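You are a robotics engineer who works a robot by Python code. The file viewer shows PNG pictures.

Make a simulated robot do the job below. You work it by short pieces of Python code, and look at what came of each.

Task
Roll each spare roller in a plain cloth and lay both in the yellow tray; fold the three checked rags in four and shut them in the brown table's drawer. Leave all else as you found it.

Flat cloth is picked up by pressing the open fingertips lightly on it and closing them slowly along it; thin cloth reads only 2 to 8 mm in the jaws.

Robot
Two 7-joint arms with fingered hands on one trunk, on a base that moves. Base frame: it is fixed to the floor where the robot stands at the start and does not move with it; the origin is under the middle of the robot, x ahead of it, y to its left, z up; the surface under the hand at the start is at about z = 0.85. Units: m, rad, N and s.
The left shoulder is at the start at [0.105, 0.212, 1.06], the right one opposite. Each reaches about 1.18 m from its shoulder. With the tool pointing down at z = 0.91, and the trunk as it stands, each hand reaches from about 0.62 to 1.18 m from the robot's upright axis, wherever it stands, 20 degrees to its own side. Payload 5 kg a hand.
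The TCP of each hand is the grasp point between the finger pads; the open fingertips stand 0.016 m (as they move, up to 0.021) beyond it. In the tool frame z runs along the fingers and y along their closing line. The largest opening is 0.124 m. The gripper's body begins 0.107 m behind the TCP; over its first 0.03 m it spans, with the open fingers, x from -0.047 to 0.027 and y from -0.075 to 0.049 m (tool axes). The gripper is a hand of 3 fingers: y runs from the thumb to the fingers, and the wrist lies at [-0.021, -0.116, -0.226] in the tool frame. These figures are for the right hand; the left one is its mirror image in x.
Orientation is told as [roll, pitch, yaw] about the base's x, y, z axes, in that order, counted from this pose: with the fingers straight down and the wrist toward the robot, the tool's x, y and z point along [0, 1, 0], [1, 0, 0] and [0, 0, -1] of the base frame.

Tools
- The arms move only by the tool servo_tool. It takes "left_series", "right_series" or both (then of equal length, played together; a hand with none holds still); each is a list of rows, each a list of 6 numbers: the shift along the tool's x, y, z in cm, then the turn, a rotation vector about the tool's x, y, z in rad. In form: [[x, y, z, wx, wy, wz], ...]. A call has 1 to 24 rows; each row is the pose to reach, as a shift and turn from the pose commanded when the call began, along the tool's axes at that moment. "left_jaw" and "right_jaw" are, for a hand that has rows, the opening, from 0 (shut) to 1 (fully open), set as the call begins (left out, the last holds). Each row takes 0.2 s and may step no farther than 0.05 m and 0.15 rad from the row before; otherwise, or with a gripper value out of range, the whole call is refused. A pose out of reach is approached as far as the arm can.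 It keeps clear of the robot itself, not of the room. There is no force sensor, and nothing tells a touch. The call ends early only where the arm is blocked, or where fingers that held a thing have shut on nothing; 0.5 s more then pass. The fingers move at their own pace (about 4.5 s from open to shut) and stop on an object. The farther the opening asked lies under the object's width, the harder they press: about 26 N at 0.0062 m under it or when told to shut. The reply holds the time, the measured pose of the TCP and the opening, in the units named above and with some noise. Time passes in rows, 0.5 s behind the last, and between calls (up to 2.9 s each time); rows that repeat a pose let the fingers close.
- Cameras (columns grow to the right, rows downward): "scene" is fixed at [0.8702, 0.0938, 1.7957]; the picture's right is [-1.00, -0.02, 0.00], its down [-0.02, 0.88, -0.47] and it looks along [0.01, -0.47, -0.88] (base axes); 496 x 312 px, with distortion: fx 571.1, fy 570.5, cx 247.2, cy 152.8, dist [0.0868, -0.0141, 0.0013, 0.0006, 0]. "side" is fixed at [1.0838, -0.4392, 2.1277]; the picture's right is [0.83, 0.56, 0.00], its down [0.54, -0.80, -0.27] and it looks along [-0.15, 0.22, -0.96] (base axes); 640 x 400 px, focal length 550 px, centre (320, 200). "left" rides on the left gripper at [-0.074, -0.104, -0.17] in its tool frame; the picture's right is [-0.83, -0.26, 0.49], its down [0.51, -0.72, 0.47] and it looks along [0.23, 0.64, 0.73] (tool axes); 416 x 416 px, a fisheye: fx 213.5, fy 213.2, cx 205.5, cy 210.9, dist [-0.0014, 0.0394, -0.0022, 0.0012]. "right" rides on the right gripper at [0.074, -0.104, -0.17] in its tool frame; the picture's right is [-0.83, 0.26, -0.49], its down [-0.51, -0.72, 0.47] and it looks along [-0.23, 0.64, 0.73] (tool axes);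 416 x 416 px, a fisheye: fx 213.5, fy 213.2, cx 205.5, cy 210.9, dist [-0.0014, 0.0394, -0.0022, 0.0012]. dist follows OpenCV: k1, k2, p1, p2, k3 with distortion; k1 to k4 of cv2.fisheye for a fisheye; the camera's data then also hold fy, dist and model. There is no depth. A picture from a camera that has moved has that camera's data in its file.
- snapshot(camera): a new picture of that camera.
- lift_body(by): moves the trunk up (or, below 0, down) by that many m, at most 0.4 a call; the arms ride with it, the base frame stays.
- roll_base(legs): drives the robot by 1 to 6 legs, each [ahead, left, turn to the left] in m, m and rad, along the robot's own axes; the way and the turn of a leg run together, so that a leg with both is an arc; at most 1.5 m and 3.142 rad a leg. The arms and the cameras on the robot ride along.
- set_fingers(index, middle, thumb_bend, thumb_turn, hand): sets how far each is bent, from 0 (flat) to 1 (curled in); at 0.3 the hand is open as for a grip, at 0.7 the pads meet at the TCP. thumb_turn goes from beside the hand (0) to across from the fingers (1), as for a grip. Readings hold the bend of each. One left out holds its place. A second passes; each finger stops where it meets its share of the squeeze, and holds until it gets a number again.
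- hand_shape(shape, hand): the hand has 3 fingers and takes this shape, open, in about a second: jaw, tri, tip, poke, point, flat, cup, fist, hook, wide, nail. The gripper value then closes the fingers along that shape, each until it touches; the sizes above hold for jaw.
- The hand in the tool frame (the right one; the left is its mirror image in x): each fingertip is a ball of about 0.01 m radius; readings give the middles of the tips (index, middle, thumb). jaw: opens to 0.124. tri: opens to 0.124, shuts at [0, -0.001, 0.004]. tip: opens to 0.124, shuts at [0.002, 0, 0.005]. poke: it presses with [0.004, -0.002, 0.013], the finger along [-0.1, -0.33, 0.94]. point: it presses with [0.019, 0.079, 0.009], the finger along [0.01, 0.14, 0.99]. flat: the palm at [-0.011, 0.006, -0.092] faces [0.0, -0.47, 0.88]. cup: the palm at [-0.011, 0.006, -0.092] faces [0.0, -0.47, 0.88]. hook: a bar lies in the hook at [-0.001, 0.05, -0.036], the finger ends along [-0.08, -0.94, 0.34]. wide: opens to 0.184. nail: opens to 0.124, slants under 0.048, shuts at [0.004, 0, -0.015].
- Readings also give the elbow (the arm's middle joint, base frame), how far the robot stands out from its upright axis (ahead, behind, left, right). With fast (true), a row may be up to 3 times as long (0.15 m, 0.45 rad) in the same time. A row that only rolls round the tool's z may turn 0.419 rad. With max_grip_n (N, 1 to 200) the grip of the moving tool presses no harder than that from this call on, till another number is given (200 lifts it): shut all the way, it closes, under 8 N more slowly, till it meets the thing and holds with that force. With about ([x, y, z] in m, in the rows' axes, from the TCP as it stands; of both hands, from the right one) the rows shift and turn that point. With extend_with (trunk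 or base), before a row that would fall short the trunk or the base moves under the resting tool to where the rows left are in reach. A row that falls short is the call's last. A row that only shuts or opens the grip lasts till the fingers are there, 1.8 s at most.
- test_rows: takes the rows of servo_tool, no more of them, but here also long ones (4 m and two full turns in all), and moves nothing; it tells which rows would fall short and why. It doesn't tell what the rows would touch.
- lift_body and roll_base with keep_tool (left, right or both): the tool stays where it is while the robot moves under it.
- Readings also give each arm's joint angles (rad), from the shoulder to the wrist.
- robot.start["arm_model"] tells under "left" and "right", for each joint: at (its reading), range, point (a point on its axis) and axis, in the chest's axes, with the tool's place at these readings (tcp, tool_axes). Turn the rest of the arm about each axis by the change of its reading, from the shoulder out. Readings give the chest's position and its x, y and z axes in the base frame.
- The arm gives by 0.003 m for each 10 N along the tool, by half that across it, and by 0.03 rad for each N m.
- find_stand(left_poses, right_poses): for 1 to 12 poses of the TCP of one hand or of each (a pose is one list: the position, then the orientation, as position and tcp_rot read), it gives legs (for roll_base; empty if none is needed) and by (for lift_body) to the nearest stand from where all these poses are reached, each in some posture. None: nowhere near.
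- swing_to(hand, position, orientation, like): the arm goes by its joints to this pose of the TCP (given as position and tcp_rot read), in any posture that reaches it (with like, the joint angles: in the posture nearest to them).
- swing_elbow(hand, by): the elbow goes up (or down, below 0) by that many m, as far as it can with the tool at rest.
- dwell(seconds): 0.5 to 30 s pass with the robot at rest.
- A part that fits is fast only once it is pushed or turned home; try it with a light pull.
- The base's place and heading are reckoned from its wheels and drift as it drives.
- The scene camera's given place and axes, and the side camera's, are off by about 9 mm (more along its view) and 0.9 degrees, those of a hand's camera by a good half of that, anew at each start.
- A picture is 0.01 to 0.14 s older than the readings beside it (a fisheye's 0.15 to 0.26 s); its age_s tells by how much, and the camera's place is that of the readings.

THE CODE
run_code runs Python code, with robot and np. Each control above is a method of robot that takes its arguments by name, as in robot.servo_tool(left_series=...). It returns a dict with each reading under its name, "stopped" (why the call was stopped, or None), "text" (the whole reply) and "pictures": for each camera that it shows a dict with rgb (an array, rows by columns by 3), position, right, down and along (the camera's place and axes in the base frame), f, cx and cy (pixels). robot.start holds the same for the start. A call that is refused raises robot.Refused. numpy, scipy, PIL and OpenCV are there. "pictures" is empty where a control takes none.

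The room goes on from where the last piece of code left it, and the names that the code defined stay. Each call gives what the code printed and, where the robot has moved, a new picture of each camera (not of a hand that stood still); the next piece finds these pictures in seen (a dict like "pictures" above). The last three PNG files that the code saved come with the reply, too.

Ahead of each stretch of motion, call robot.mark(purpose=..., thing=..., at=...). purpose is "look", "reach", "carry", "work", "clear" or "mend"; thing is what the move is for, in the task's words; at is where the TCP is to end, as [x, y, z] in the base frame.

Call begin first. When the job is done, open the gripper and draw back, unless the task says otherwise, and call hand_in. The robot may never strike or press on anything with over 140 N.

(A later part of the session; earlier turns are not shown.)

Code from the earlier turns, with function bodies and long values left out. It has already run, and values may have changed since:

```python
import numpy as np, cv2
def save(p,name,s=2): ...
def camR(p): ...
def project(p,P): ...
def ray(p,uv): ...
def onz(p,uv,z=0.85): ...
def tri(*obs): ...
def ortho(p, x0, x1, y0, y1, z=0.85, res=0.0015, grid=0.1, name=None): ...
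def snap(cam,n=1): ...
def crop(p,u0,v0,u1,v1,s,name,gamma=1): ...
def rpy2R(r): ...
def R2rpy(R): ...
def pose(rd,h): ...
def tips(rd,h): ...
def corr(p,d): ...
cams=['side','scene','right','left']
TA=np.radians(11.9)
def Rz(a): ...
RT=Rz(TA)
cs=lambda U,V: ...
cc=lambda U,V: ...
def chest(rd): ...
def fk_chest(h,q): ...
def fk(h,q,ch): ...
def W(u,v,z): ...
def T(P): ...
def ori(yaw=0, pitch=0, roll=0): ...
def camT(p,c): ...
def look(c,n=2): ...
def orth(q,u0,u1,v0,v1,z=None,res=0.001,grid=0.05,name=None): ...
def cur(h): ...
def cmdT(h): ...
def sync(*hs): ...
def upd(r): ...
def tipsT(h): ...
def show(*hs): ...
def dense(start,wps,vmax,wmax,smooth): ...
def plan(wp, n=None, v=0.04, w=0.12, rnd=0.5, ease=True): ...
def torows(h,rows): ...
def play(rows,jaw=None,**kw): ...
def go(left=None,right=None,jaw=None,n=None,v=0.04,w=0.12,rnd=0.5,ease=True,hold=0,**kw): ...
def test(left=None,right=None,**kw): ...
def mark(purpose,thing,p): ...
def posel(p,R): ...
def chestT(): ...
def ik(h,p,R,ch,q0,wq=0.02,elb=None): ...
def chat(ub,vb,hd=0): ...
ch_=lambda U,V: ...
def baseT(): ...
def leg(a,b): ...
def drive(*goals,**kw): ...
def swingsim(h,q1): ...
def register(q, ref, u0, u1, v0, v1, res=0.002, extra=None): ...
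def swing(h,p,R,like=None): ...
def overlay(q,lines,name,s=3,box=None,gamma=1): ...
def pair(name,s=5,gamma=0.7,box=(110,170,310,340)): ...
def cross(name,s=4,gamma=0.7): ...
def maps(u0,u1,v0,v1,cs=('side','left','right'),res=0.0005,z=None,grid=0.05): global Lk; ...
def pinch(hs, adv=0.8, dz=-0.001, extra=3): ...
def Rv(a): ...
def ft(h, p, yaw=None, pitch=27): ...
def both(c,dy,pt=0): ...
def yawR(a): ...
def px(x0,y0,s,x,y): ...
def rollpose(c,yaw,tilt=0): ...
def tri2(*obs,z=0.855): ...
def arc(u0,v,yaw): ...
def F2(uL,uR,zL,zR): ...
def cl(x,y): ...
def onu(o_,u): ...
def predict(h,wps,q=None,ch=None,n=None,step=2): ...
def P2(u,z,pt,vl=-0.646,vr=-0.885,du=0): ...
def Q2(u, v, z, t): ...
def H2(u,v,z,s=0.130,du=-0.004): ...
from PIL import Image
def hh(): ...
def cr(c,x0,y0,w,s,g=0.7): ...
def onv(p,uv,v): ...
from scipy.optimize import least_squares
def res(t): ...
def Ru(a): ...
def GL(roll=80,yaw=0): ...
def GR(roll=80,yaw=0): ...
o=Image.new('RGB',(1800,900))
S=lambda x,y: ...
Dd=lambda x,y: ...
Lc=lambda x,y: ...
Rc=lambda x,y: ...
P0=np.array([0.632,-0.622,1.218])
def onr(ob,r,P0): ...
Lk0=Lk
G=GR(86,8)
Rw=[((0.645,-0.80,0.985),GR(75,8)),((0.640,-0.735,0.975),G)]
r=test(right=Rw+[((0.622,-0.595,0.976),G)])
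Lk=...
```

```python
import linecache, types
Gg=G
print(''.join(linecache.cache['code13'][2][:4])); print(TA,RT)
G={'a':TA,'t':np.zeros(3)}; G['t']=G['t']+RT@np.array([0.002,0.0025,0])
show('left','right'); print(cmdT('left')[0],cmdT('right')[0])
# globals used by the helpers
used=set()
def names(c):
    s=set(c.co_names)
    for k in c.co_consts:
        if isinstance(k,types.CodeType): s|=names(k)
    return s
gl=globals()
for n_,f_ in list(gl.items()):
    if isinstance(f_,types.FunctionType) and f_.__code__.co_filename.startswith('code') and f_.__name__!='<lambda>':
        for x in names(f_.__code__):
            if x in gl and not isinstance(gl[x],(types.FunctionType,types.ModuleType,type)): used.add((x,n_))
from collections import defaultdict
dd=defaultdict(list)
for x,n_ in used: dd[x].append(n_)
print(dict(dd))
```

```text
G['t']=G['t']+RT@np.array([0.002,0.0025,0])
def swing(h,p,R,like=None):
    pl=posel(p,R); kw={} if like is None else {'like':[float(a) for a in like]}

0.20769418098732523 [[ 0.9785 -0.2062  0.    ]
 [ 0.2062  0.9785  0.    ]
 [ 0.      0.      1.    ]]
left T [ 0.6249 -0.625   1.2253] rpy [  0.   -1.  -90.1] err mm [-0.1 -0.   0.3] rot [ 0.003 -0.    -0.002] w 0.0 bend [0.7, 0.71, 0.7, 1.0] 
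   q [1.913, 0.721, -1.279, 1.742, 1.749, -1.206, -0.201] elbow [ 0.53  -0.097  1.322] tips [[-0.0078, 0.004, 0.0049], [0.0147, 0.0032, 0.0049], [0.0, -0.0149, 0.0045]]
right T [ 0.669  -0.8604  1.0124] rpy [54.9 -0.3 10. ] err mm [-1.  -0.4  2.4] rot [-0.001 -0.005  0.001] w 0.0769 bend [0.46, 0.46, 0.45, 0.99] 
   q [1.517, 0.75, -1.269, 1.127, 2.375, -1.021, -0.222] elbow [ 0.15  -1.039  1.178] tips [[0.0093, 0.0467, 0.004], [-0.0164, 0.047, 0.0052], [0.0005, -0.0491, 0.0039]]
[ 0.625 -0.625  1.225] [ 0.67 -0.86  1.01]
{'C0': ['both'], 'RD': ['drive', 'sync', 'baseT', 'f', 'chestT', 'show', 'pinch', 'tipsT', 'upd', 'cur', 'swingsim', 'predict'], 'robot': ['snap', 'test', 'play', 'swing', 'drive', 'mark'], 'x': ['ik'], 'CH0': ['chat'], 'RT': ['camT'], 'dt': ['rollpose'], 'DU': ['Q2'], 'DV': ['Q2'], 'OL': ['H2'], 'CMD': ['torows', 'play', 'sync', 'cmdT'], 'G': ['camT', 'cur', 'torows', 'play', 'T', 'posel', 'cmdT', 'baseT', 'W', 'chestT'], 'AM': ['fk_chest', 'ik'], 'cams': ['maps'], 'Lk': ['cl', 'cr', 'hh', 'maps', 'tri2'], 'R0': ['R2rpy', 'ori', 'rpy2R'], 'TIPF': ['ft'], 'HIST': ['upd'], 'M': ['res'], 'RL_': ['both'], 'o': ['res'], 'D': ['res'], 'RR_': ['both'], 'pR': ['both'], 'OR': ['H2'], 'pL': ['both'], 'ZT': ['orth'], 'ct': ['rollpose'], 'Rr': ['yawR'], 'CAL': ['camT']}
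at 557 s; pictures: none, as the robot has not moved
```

```python
OG=GR(86,8)
Rw=[((0.645,-0.80,0.985),GR(75,8)),((0.640,-0.735,0.975),OG)]
r=test(right=Rw+[((0.622,-0.595,0.976),OG)]); qr=predict('right',Rw+[((0.622,-0.595,0.976),OG)],step=3)
if 'fall short' not in r['text']:
    mark('mend','blue checked rag',Rw[-1][0])
    go(right=Rw,jaw={'right':0.046},v=0.025,hold=2)
    show('right')
    Lk={c:look(c,5) for c in cams}; hh()
```

```text
10 rows: every row is in reach
right fingertips at the last pose, as now bent (base frame): [[0.774, -0.43, 0.986], [0.774, -0.432, 0.961], [0.684, -0.464, 0.977]]
   [ 0.667 -0.852  1.007] elbow [ 0.149 -1.037  1.169] q [ 1.49  0.75 -1.26  1.13  2.41 -1.02 -0.22] err 0.0000
   [ 0.645 -0.787  0.984] elbow [ 0.128 -1.019  1.105] q [ 1.3   0.72 -1.15  1.19  2.62 -0.97 -0.23] err 0.0000
   [ 0.632 -0.675  0.975] elbow [ 0.123 -0.995  1.06 ] q [ 1.19  0.66 -1.13  1.35  2.69 -0.81 -0.22] err 0.0000
   [ 0.622 -0.595  0.976] elbow [ 0.128 -0.983  1.048] q [ 1.17  0.63 -1.17  1.48  2.65 -0.65 -0.19] err 0.0000
right T [ 0.6391 -0.7352  0.9762] rpy [85.8  0.   8.1] err mm [-0.9 -0.2  1.2] rot [-0.004 -0.001  0.002] w 0.0461 bend [0.55, 0.55, 0.55, 1.0] 
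   q [1.096, 0.613, -0.871, 1.232, 2.477, -0.998, -0.11] elbow [ 0.117 -0.975  1.031] tips [[0.0089, 0.0335, 0.0048], [-0.0155, 0.0319, 0.0059], [-0.0004, -0.0336, 0.0043]]
at 559 s; pictures: scene, right, side, hh.png
```

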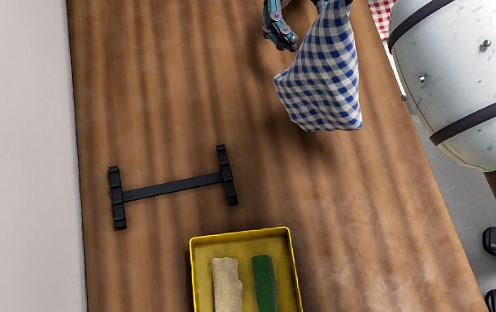

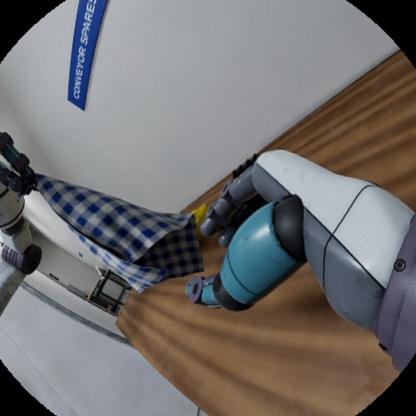

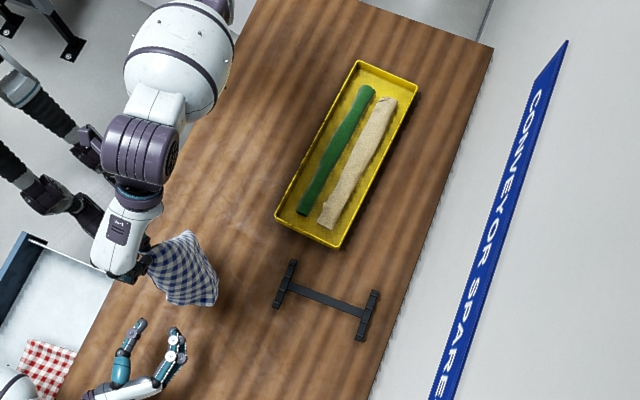

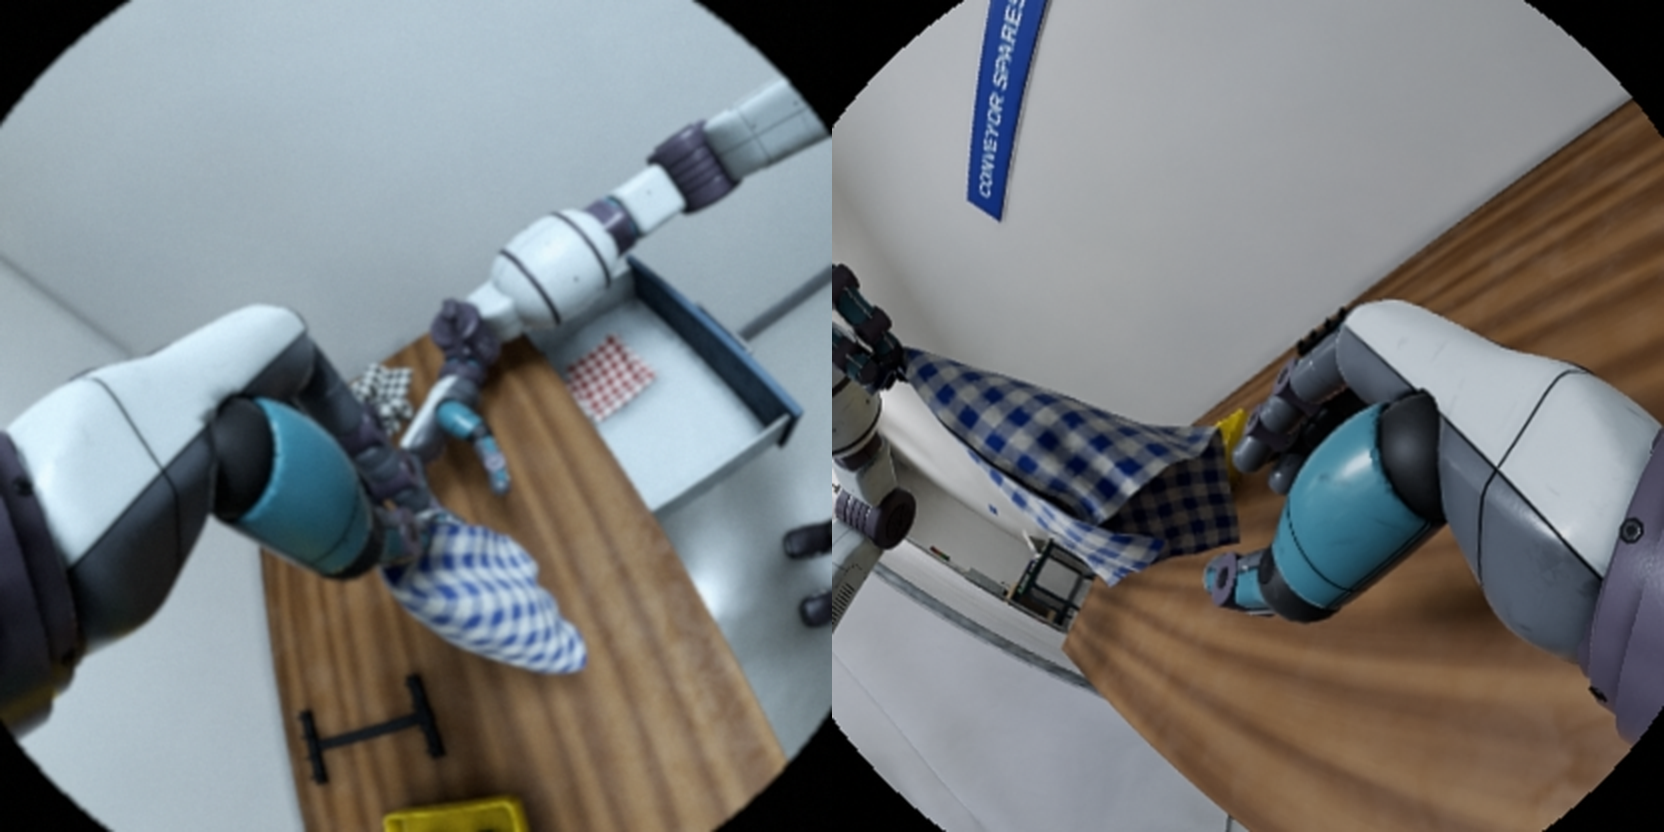

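```python
Lk={c:look(c,5) for c in cams}
crop(Lk['right'],100,205,215,305,12,'o0.png',0.55)
o=Image.new('RGB',(1800,900)); o.paste(cr('side',135,222,90,10),(0,0)); o.paste(cr('scene',250,0,150,6),(900,0)); o.save('ff.png')
print(Lk['right']['position'])
```

```text
[ 0.5628 -0.911   1.0621]
at 559 s; pictures: o0.png, ff.png
```

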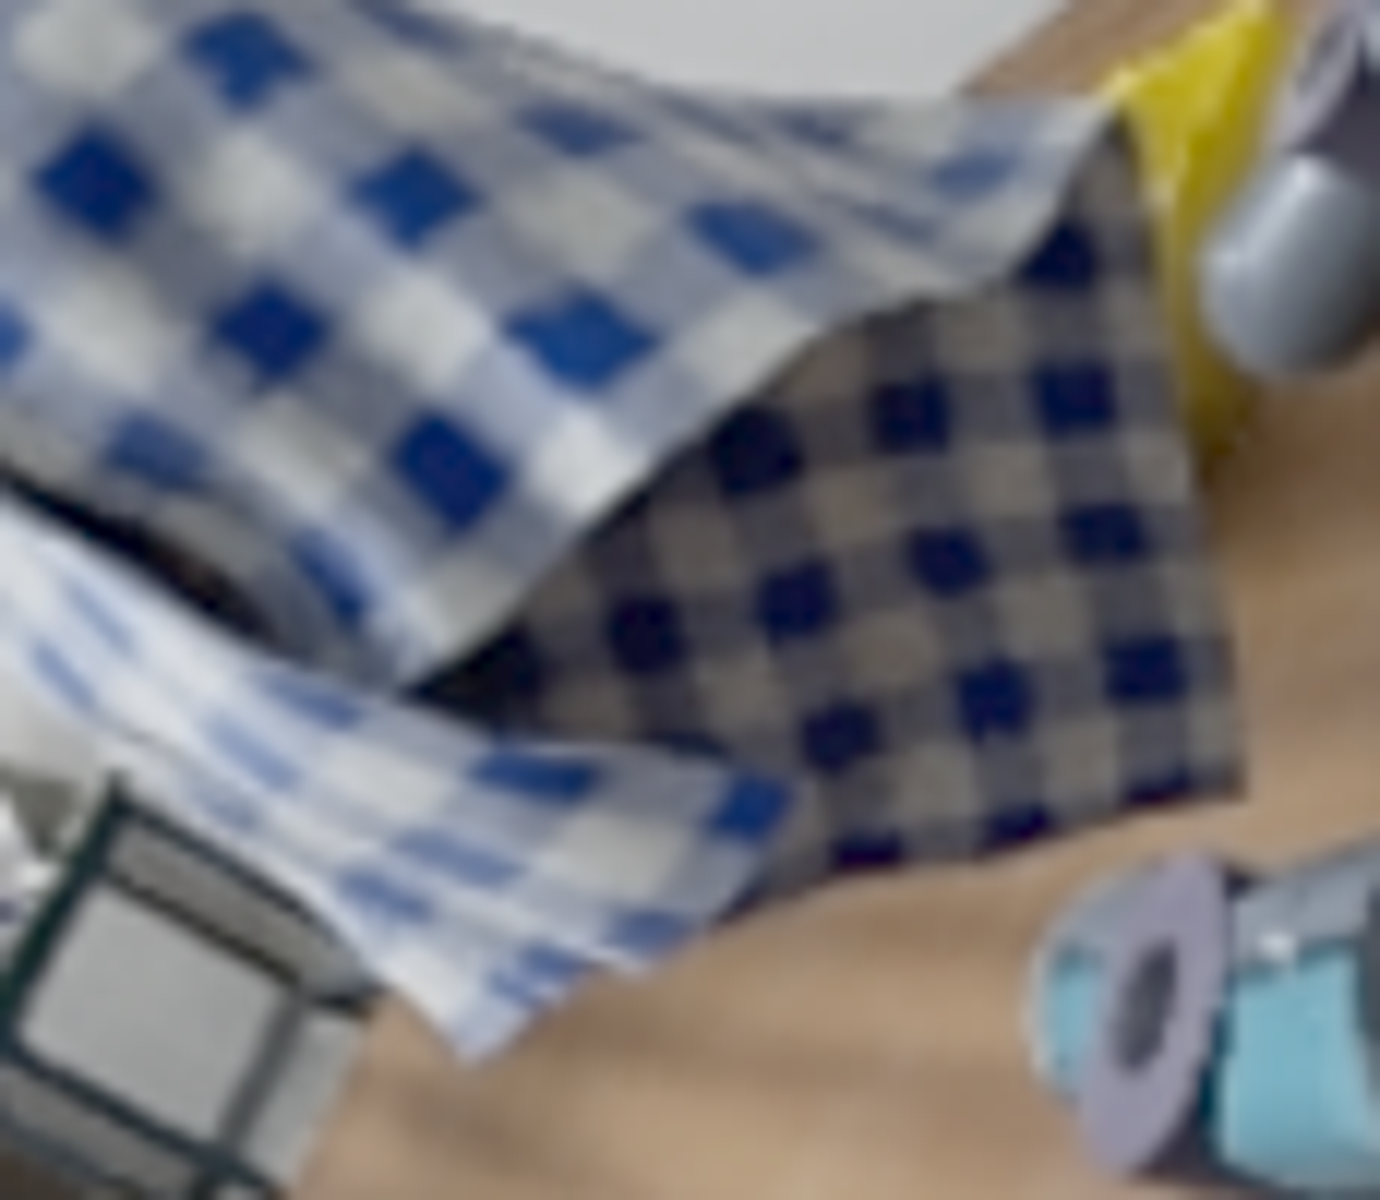

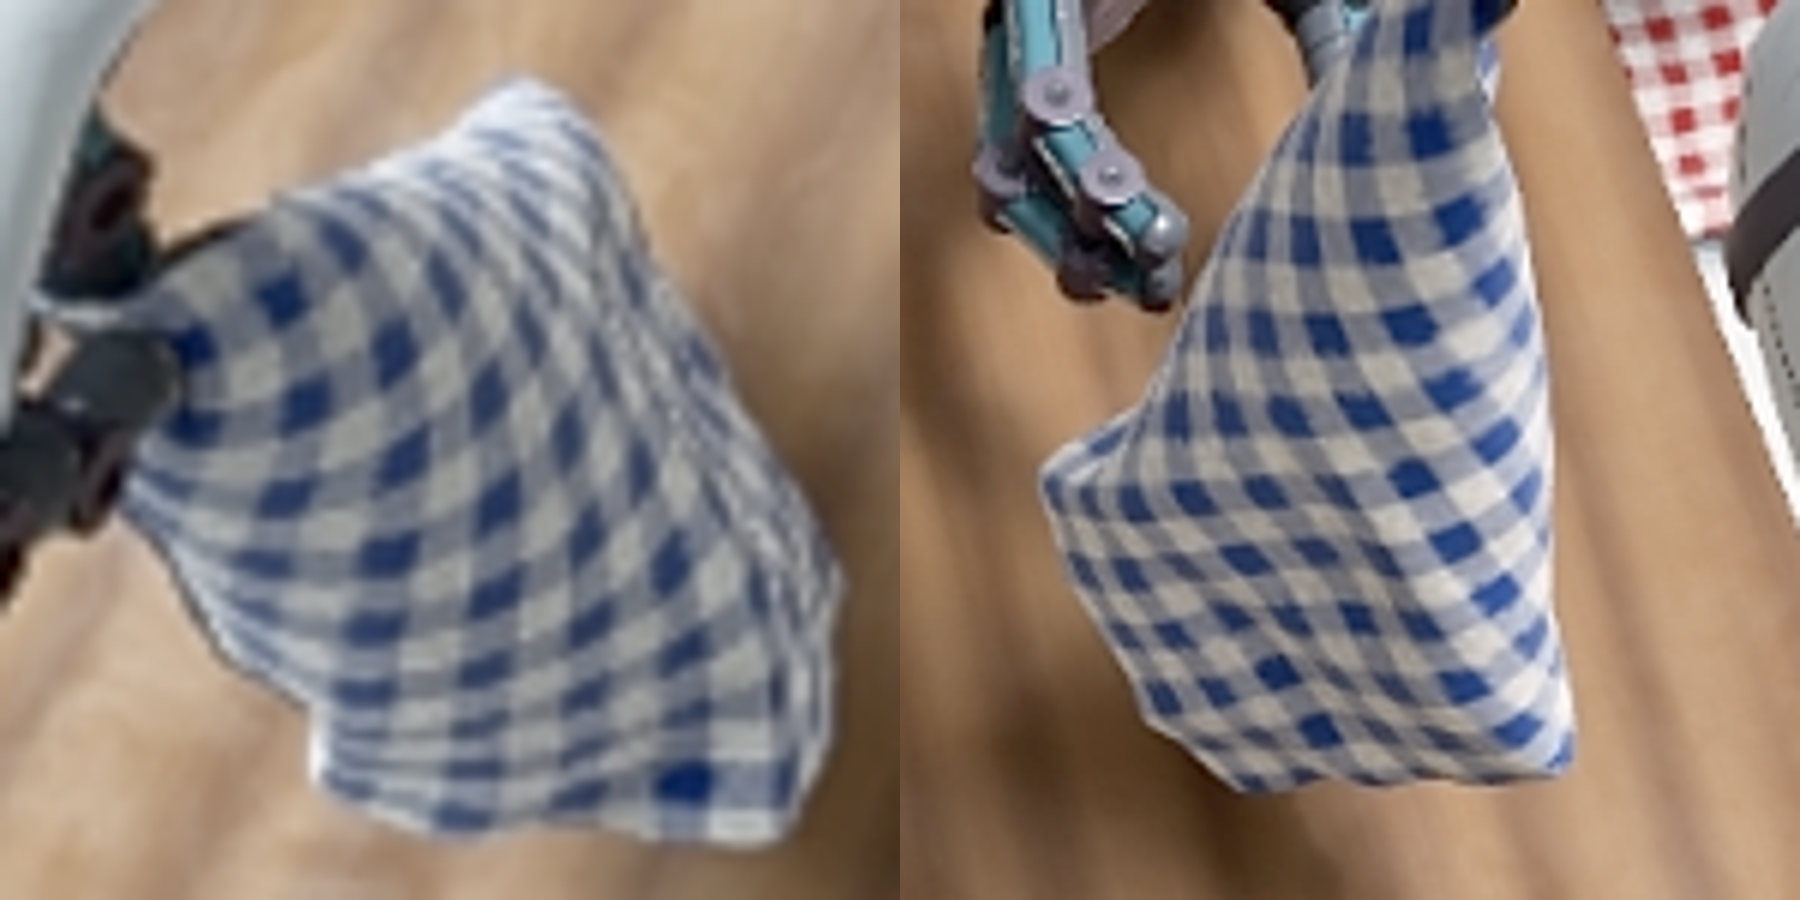

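```python
R1=lambda x,y:(Lk['right'],px(100,205,12,x,y)); R0_=lambda x,y:(Lk0['right'],px(45,215,16,x,y))
for nm,(a_,b_) in dict(corner=((790,790),(905,765)),sq=((750,810),(870,775)),sqUp=((535,778),(680,710)),sqSide=((655,930),(720,850)),sqDiag=((460,858),(545,745)),sqUp2=((315,700),(480,590)),Al=((1245,795),(1200,768)),Arsq=((450,470),(660,400)),Arc=((405,685),(560,595)),lobe=((475,1065),(345,850))).items():
    print(nm,tri(R1(*a_),R0_(*b_)), onr(R1(*a_),0.262,P0))
print(tipsT('right').round(3))
```

```text
corner (array([ 0.629 , -0.6527,  0.9859]), [0.0017, 0.0017]) [[0.591, -0.799, 1.029], [0.648, -0.569, 0.962]]
sq (array([ 0.6253, -0.6528,  0.9888]), [0.0021, 0.0021]) [[0.589, -0.8, 1.031], [0.645, -0.56, 0.964]]
sqUp (array([ 0.6175, -0.6529,  1.011 ]), [0.0024, 0.0024]) [[0.583, -0.81, 1.043], [0.645, -0.506, 0.983]]
sqSide (array([ 0.6113, -0.6354,  0.9885]), [0.0014, 0.0014]) [[0.582, -0.8, 1.033], [0.625, -0.55, 0.966]]
sqDiag (array([ 0.6084, -0.6331,  1.0111]), [0.0014, 0.0014]) [[0.579, -0.81, 1.044], [0.629, -0.498, 0.987]]
sqUp2 (array([ 0.6139, -0.6493,  1.0344]), [0.0025, 0.0025]) [[0.58, -0.818, 1.053], [0.647, -0.457, 1.015]]
Al (array([ 0.6659, -0.6015,  0.9153]), [0.0047, 0.0047]) None
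Arsq (array([ 0.6398, -0.6565,  1.0342]), [0.0017, 0.0017]) [[0.59, -0.821, 1.052], [0.694, -0.469, 1.015]]
Arc (array([ 0.6194, -0.6493,  1.0271]), [0.0018, 0.0018]) [[0.583, -0.817, 1.05], [0.655, -0.472, 1.004]]
lobe (array([ 0.5919, -0.5445,  0.982 ]), [0.0037, 0.0037]) [[0.572, -0.803, 1.038], [0.597, -0.527, 0.977]]
[[ 0.671 -0.725  0.985]
 [ 0.67  -0.726  0.96 ]
 [ 0.605 -0.736  0.975]]
at 559 s; pictures: none, as the robot has not moved
```

```python
p=(0.614,-0.634,0.992)
mark('mend','blue checked rag',p)
go(right=[((0.626,-0.69,0.986),OG),(p,OG)],v=0.015,hold=2)
show('right')
Lk={c:look(c,3) for c in cams}
crop(Lk['right'],100,170,270,330,8,'o0.png',0.55)
```

```text
right T [ 0.6134 -0.6343  0.9935] rpy [85.8  0.   8.1] err mm [-0.6 -0.3  1.5] rot [-0.004 -0.001  0.002] w 0.0461 bend [0.55, 0.55, 0.55, 1.0] 
   q [1.047, 0.627, -0.925, 1.489, 2.409, -0.775, -0.009] elbow [ 0.1   -0.973  1.018] tips [[0.0089, 0.0335, 0.0048], [-0.0155, 0.0319, 0.0059], [-0.0004, -0.0336, 0.0043]]
at 562 s; pictures: scene, right, side, o0.png
```

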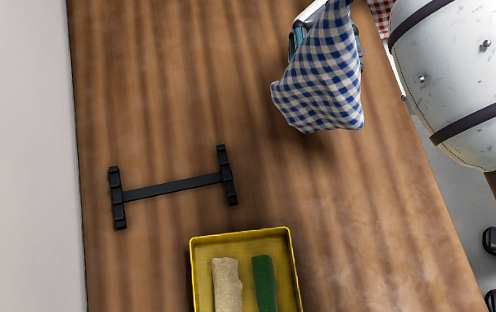

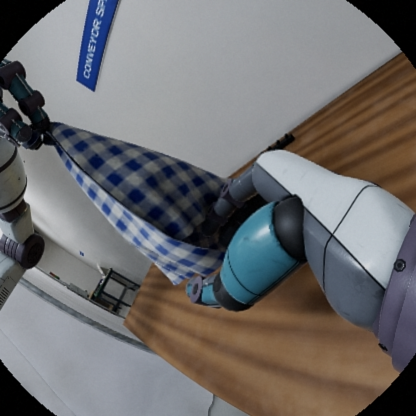

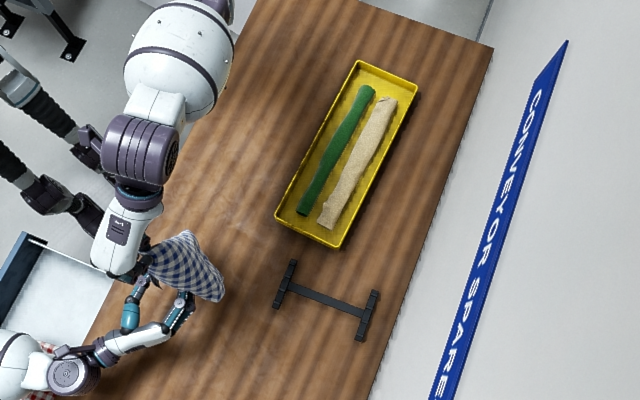

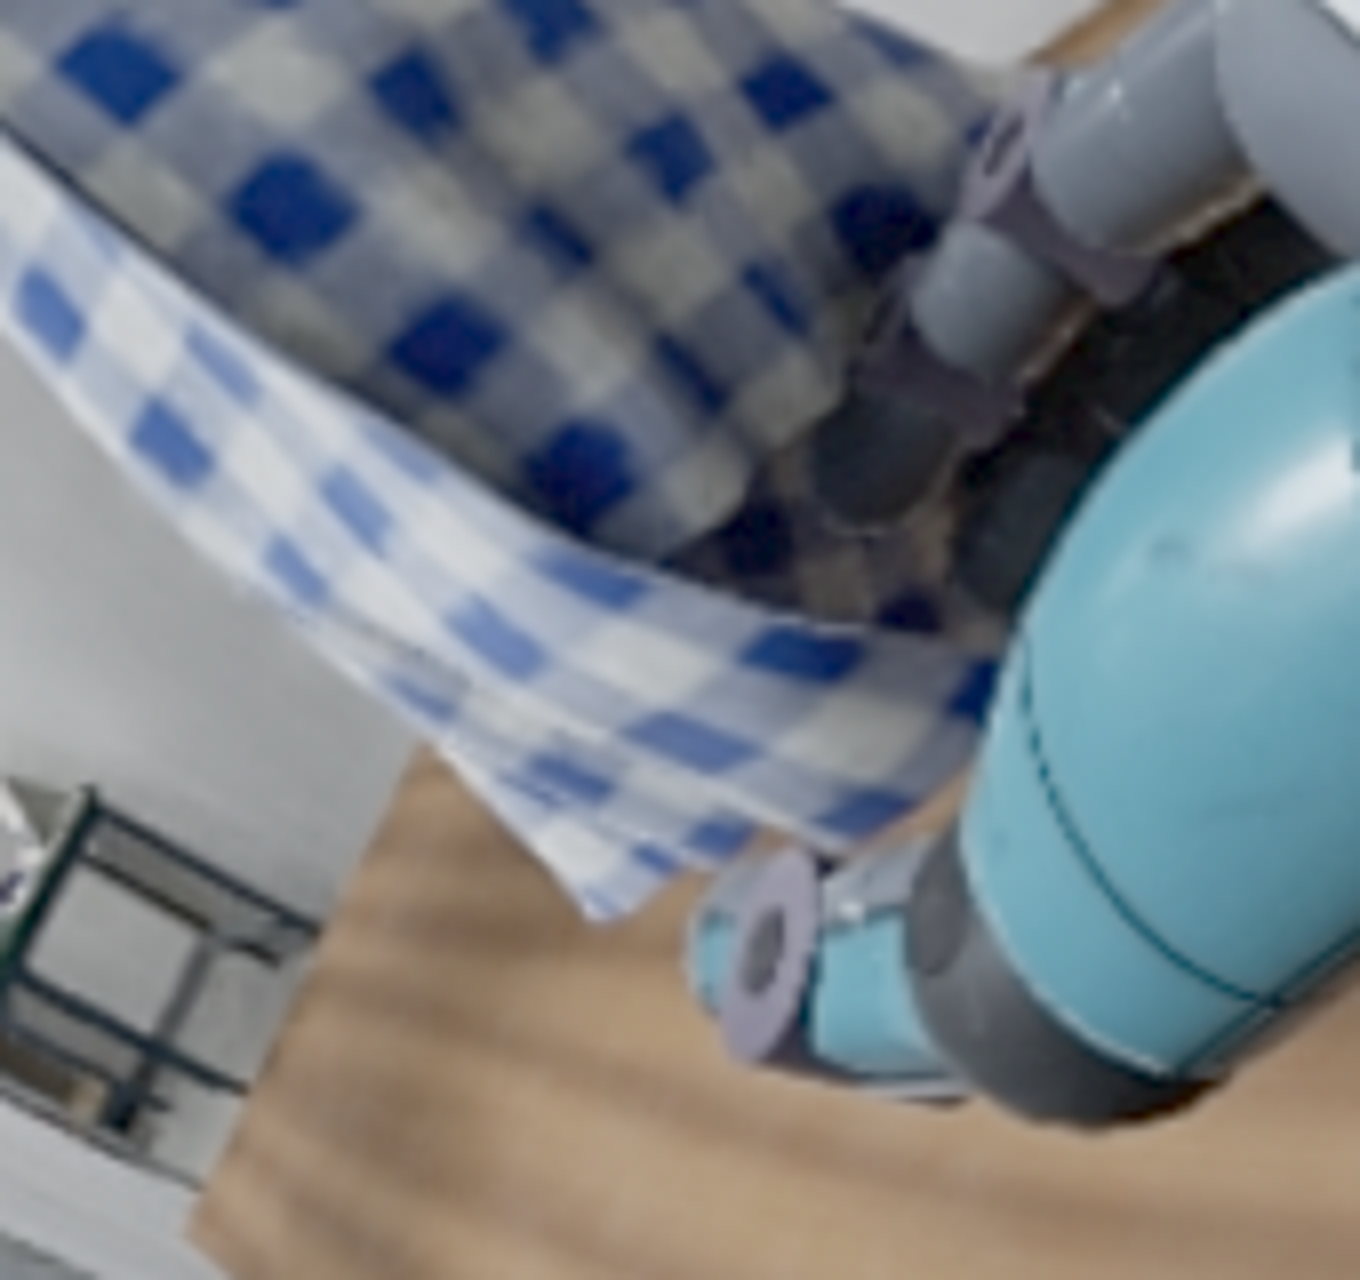

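```python
R2=lambda x,y:(Lk['right'],px(100,170,8,x,y))
obs=[R2(805,650),R2(590,575),R2(690,740),R2(495,635),R2(870,815),R2(400,452)]
Mm=np.array([(0.003,0.027),(0.003,0.0506),(0.0266,0.027),(0.0266,0.0506),(0.0266,0.003),(0.003,0.0742)])
rs=[ray(*o_) for o_ in obs]
prs=[(0,1),(0,2),(1,3),(2,3),(2,4),(0,3),(1,2),(0,4),(1,5)]
def res2(t):
    P=[o_+d_*k for (o_,d_),k in zip(rs,t)]
    return [np.linalg.norm(P[i]-P[j])-np.linalg.norm(Mm[i]-Mm[j]) for i,j in prs]
s=least_squares(res2,[0.18,0.18,0.2,0.2,0.2,0.18]); print(s.cost)
for (o_,d_),k in zip(rs,s.x): print((o_+d_*k).round(3))
print(tipsT('right').round(3))
```

```text
2.368100664569534e-07
[ 0.6   -0.668  1.019]
[ 0.595 -0.668  1.042]
[ 0.593 -0.645  1.018]
[ 0.593 -0.644  1.042]
[ 0.596 -0.645  0.994]
[ 0.6   -0.656  1.061]
[[ 0.646 -0.624  1.002]
 [ 0.644 -0.625  0.978]
 [ 0.58  -0.635  0.993]]
at 562 s; pictures: none, as the robot has not moved
```

```python
p=(0.606,-0.646,1.002)
mark('mend','blue checked rag',p)
go(right=[(p,OG)],jaw={'right':0.0},n=3,hold=6,max_grip_n=11)
show('right')
go(right=[((0.60,-0.70,1.02),GR(80,8))],v=0.02,hold=1)
show('right')
Lk={c:look(c,3) for c in cams}; hh()
```

```text
right T [ 0.6048 -0.6457  1.0027] rpy [85.8  0.   8.1] err mm [-1.2  0.3  0.7] rot [-0.004 -0.001  0.002] w 0.0 bend [0.68, 0.71, 0.7, 1.0] 
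   q [1.044, 0.654, -0.911, 1.515, 2.412, -0.782, 0.005] elbow [ 0.09  -0.982  1.023] tips [[0.0091, 0.0072, 0.0059], [-0.0163, 0.0056, 0.005], [-0.0014, -0.0103, 0.005]]
right T [ 0.5991 -0.7003  1.0211] rpy [80.3  0.   7.9] err mm [-0.9 -0.3  1.1] rot [ 0.005  0.001 -0.001] w 0.0 bend [0.68, 0.71, 0.7, 1.0] 
   q [1.101, 0.74, -0.92, 1.518, 2.391, -0.831, 0.023] elbow [ 0.079 -1.013  1.057] tips [[0.0094, 0.0058, 0.0059], [-0.0152, 0.0036, 0.0053], [-0.001, -0.0079, 0.0049]]
at 567 s; pictures: scene, right, side, hh.png
```

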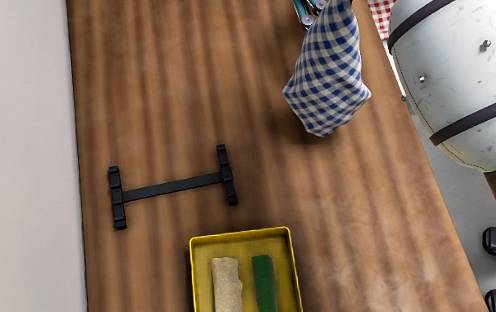

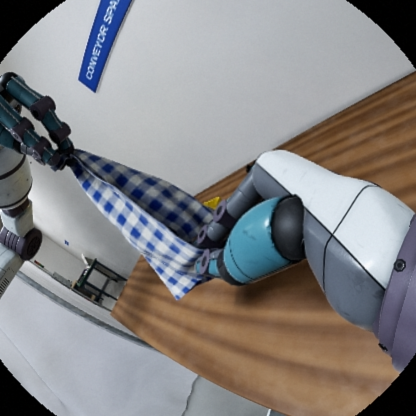

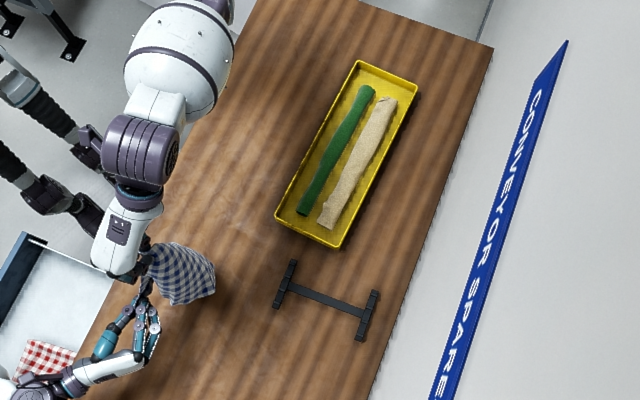

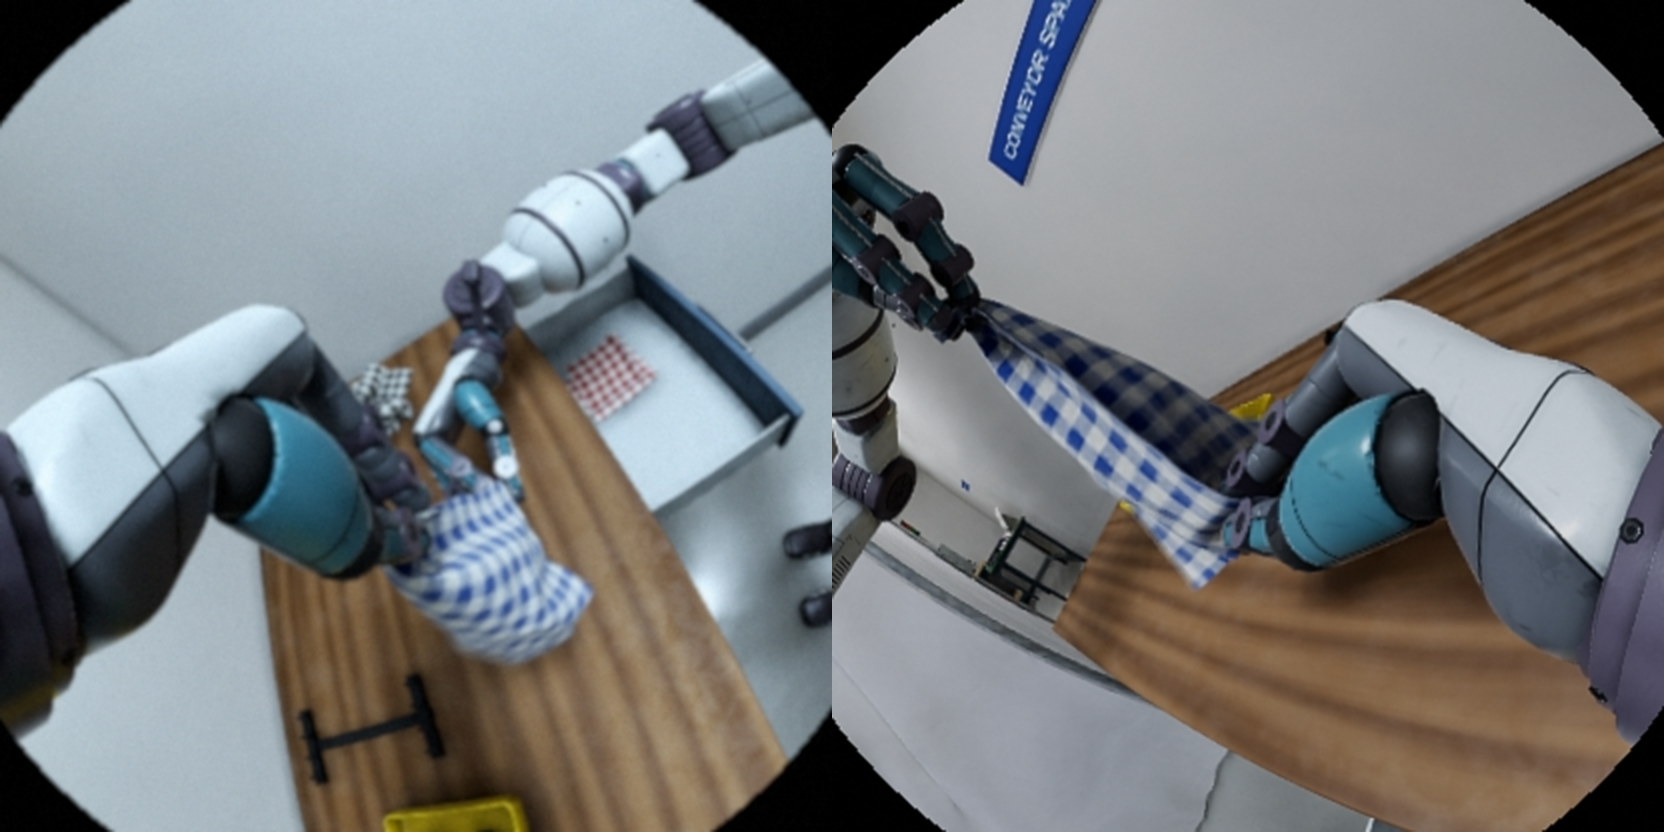

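```python
Lw=[((0.645,-0.62,1.205),ori(-80,1)),((0.675,-0.615,1.18),ori(-65,1)),((0.70,-0.615,1.160),ori(-50,1))]
Rw=[((0.632,-0.755,1.05),GR(55,8)),((0.670,-0.797,1.095),GR(28,5)),((0.70,-0.815,1.160),GR(3,0))]
for a_,b_ in zip(Lw,Rw): print(np.linalg.norm(np.array(a_[0])-b_[0]))
r=test(left=Lw,right=Rw); ql=predict('left',Lw,step=30); qr=predict('right',Rw,step=3)
if 'fall short' not in r['text']:
    mark('mend','blue checked rag',Rw[-1][0])
    go(left=Lw,right=Rw,v=0.025,w=0.11,hold=3)
    show('left','right')
    Lk={c:look(c,3) for c in cams}; hh()
```

```text
0.2059587337308132
0.20093282459568426
0.19999999999999996
13 rows: every row is in reach
left fingertips at the last pose, as now bent (base frame): [[0.811, -0.464, 1.155], [0.825, -0.445, 1.155], [0.801, -0.446, 1.155]]
right fingertips at the last pose, as now bent (base frame): [[0.856, -0.64, 1.156], [0.86, -0.664, 1.156], [0.845, -0.653, 1.156]]
   [ 0.63  -0.624  1.22 ] elbow [ 0.529 -0.093  1.321] q [ 1.91  0.73 -1.29  1.75  1.72 -1.19 -0.16] err 0.0000
   [ 0.7   -0.615  1.16 ] elbow [ 0.527 -0.087  1.313] q [ 1.9   0.75 -1.4   1.79  1.25 -1.15  0.57] err 0.0000
   [ 0.603 -0.706  1.023] elbow [ 0.083 -1.018  1.068] q [ 1.14  0.75 -0.94  1.52  2.35 -0.83  0.04] err 0.0000
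   [ 0.629 -0.749  1.047] elbow [ 0.106 -1.046  1.138] q [ 1.35  0.8  -1.06  1.52  2.09 -0.86  0.15] err 0.0000
   [ 0.657 -0.783  1.08 ] elbow [ 0.131 -1.057  1.204] q [ 1.56  0.81 -1.19  1.55  1.77 -0.91  0.32] err 0.0000
   [ 0.683 -0.805  1.124] elbow [ 0.163 -1.051  1.264] q [ 1.75  0.77 -1.29  1.59  1.44 -1.04  0.5 ] err 0.0000
   [ 0.7   -0.815  1.16 ] elbow [ 0.191 -1.037  1.304] q [ 1.87  0.71 -1.36  1.59  1.25 -1.18  0.58] err 0.0000
left T [ 0.7002 -0.6154  1.1607] rpy [ -0.2  -1.  -50.3] err mm [ 0.2 -0.4  0.7] rot [-0.003  0.003 -0.005] w 0.0 bend [0.7, 0.71, 0.7, 1.0] 
   q [1.913, 0.747, -1.417, 1.784, 1.269, -1.141, 0.56] elbow [ 0.526 -0.086  1.317] tips [[-0.0078, 0.004, 0.0049], [0.0147, 0.0032, 0.0049], [0.0008, -0.0147, 0.0049]]
right T [ 0.6982 -0.8149  1.161 ] rpy [3.2 0.1 0. ] err mm [-1.8  0.1  1. ] rot [0.004 0.002 0.   ] w 0.0 bend [0.68, 0.71, 0.7, 1.0] 
   q [1.888, 0.716, -1.379, 1.599, 1.262, -1.166, 0.585] elbow [ 0.19  -1.038  1.309] tips [[0.0097, 0.0051, 0.0066], [-0.0152, 0.0036, 0.0053], [-0.0011, -0.0089, 0.0041]]
at 574 s; pictures: scene, right, left, side, hh.png
```

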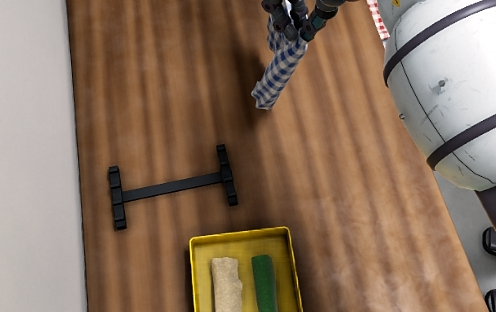

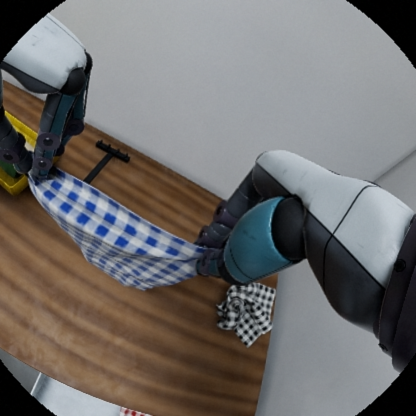

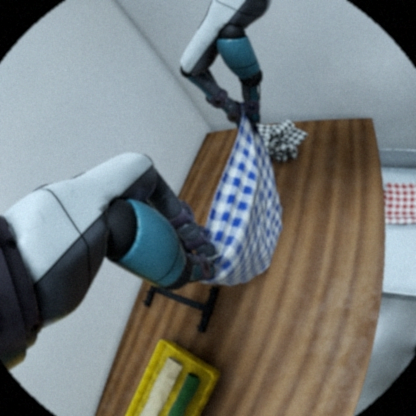

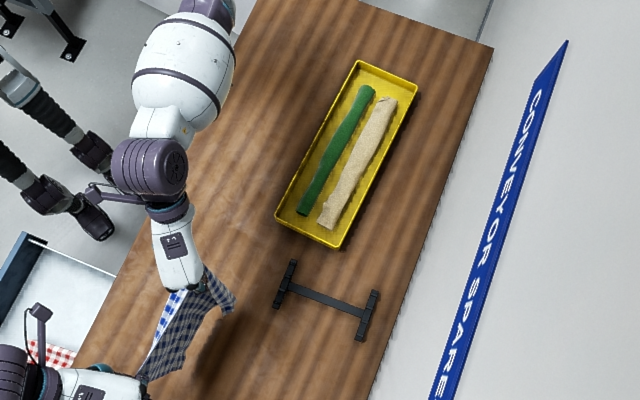

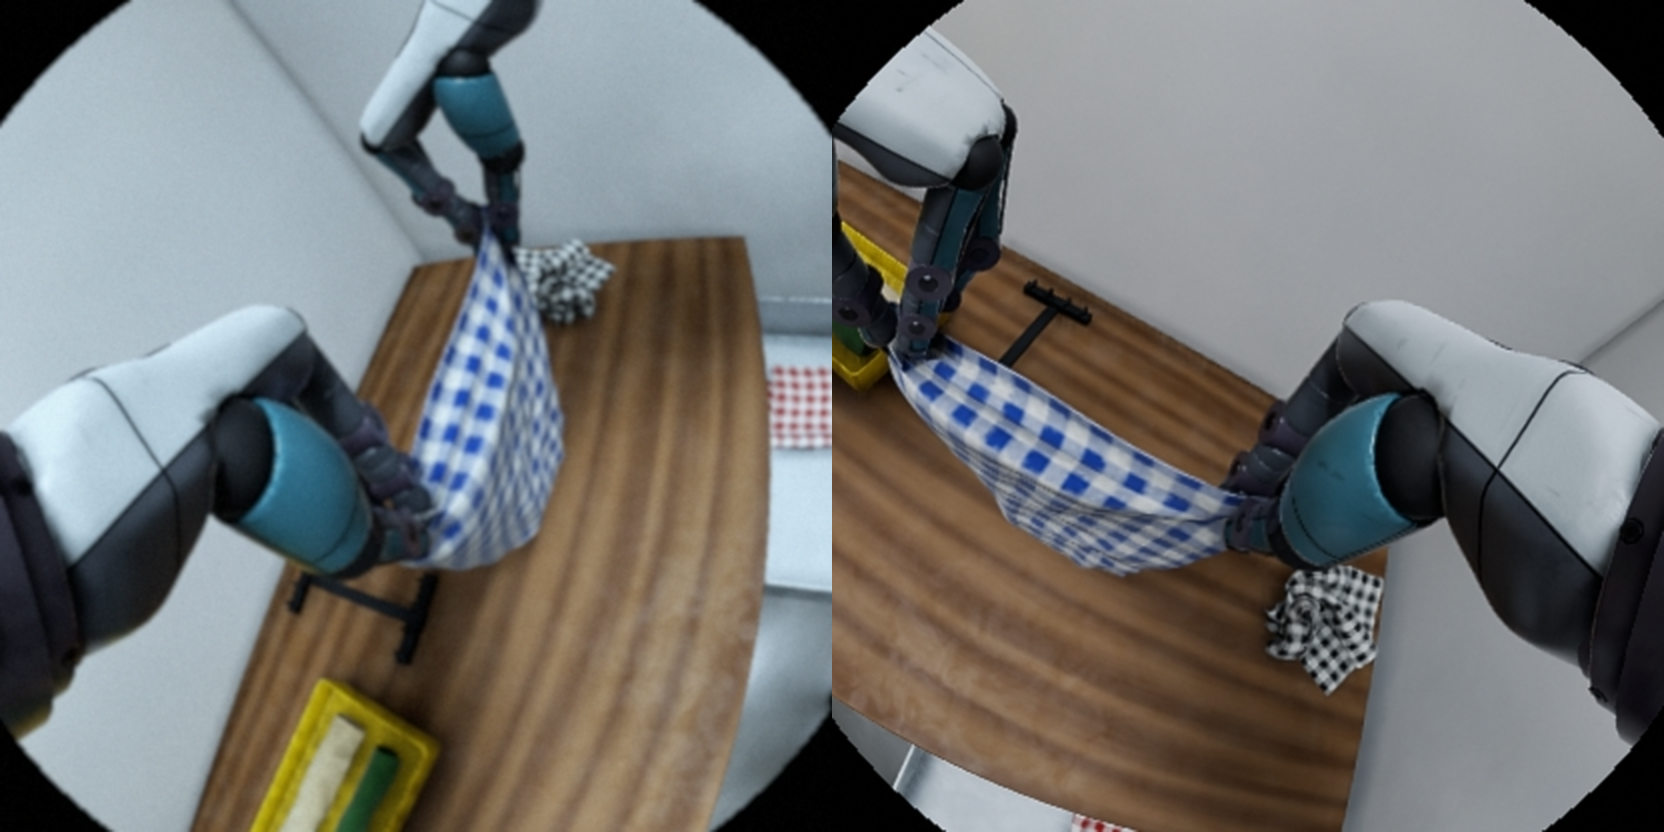

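```python
Lk={c:look(c,5) for c in cams}
o=Image.new('RGB',(1800,900)); o.paste(cr('side',120,255,128,7),(0,0)); o.paste(cr('scene',220,0,128,7),(900,0)); o.save('ff.png')
```

```text
at 576 s; pictures: ff.png
```

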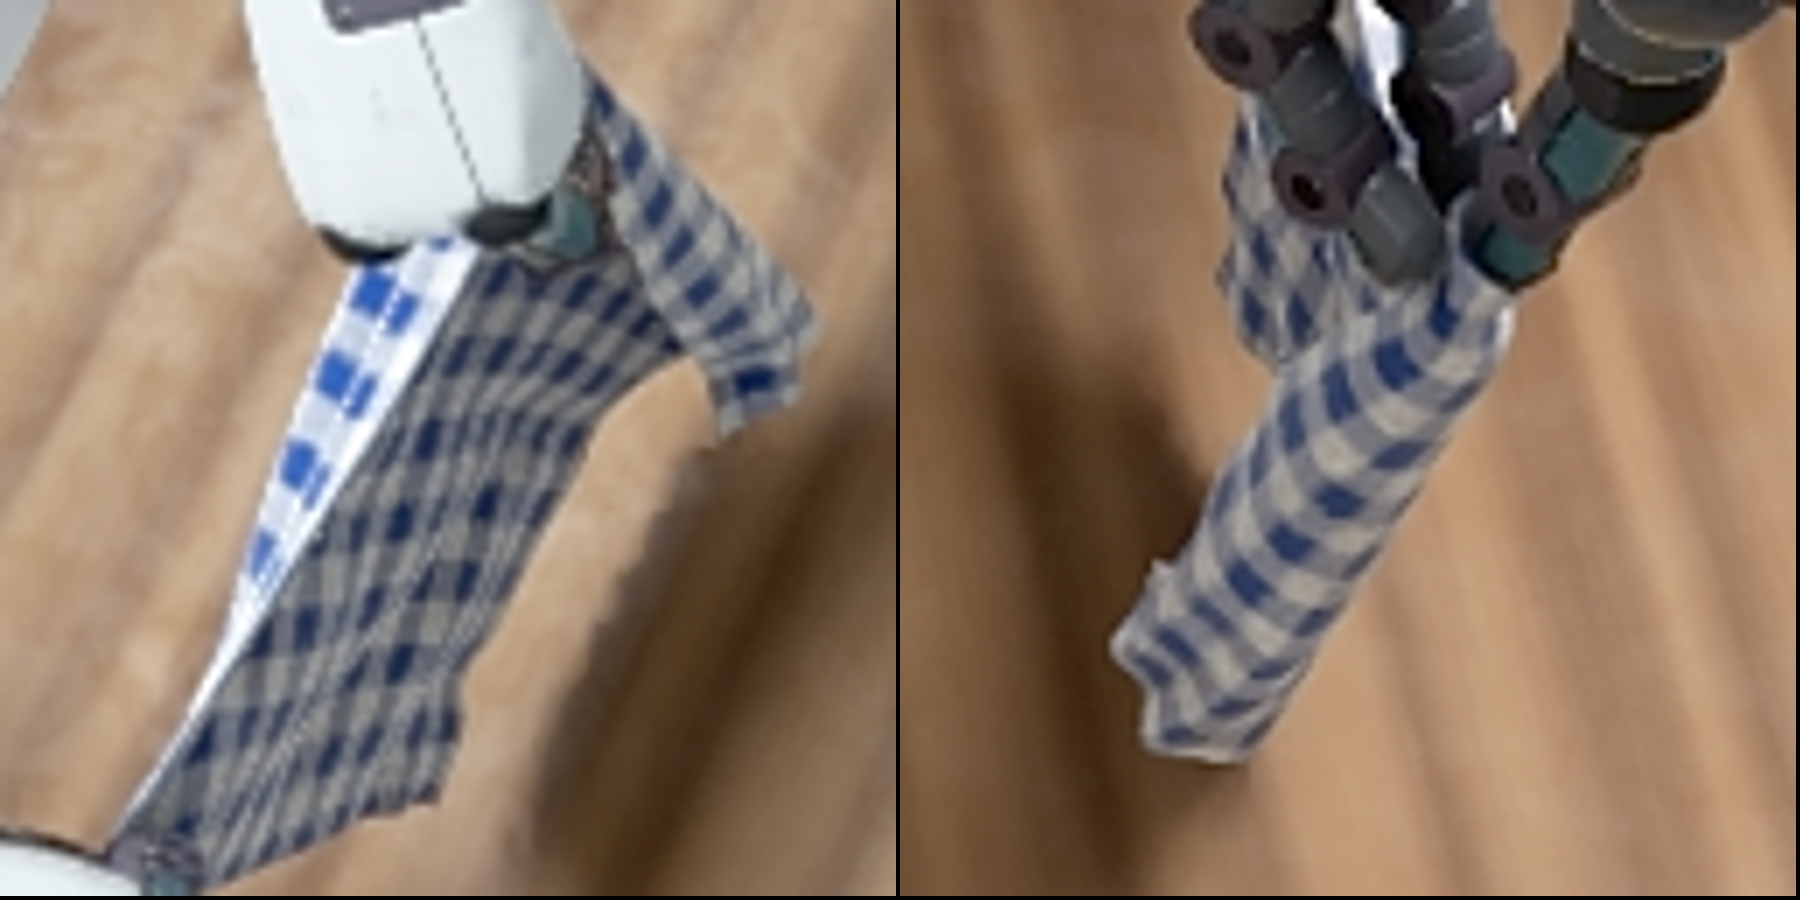

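```python
Lw=[((0.755,-0.640,1.150),ori(0,1))]
Rw=[((0.755,-0.835,1.150),ori(12,1))]
r=test(left=Lw,right=Rw); ql=predict('left',Lw,step=3); qr=predict('right',Rw,step=30)
if 'fall short' not in r['text']:
    mark('mend','blue checked rag',Rw[-1][0])
    go(left=Lw,right=Rw,v=0.025,w=0.11,hold=3)
    show('left','right')
    Lk={c:look(c,3) for c in cams}; hh()
    o=Image.new('RGB',(1800,900)); o.paste(cr('side',140,272,128,7),(0,0)); o.paste(cr('scene',190,0,128,7),(900,0)); o.save('ff.png')
```

```text
9 rows: every row is in reach
left fingertips at the last pose, as now bent (base frame): [[0.878, -0.475, 1.145], [0.872, -0.452, 1.145], [0.857, -0.47, 1.145]]
right fingertips at the last pose, as now bent (base frame): [[0.912, -0.647, 1.146], [0.921, -0.671, 1.147], [0.903, -0.663, 1.147]]
   [ 0.703 -0.616  1.159] elbow [ 0.527 -0.09   1.318] q [ 1.92  0.74 -1.42  1.79  1.23 -1.16  0.63] err 0.0000
   [ 0.725 -0.626  1.156] elbow [ 0.537 -0.122  1.324] q [ 1.93  0.67 -1.46  1.76  1.06 -1.31  1.  ] err 0.0000
   [ 0.747 -0.636  1.151] elbow [ 0.546 -0.167  1.329] q [ 1.95  0.57 -1.49  1.68  0.97 -1.5   1.32] err 0.0000
   [ 0.755 -0.64   1.15 ] elbow [ 0.548 -0.186  1.331] q [ 1.95  0.53 -1.49  1.63  0.95 -1.57  1.42] err 0.0000
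   [ 0.709 -0.818  1.158] elbow [ 0.196 -1.034  1.307] q [ 1.88  0.7  -1.38  1.56  1.27 -1.15  0.52] err 0.0000
   [ 0.755 -0.835  1.15 ] elbow [ 0.225 -1.012  1.301] q [ 1.87  0.62 -1.36  1.37  1.37 -1.09  0.2 ] err 0.0000
left T [ 0.7556 -0.6401  1.1502] rpy [ 0.  -1.2 -0.1] err mm [ 0.6 -0.1  0.2] rot [-0.    -0.004 -0.002] w 0.0 bend [0.7, 0.71, 0.7, 1.0] 
   q [1.958, 0.534, -1.504, 1.635, 0.953, -1.564, 1.422] elbow [ 0.548 -0.186  1.333] tips [[-0.0078, 0.004, 0.0049], [0.0147, 0.0032, 0.0049], [0.0008, -0.0147, 0.0049]]
right T [ 0.754  -0.8352  1.1512] rpy [ 0.1 -1.4 11.9] err mm [-1.  -0.2  1.2] rot [ 0.004 -0.007 -0.001] w 0.0 bend [0.68, 0.71, 0.7, 1.0] 
   q [1.871, 0.628, -1.367, 1.375, 1.375, -1.082, 0.204] elbow [ 0.223 -1.014  1.302] tips [[0.0097, 0.0051, 0.0066], [-0.0152, 0.0036, 0.0053], [-0.0014, -0.0083, 0.0046]]
at 580 s; pictures: scene, right, left, side, hh.png, ff.png
```

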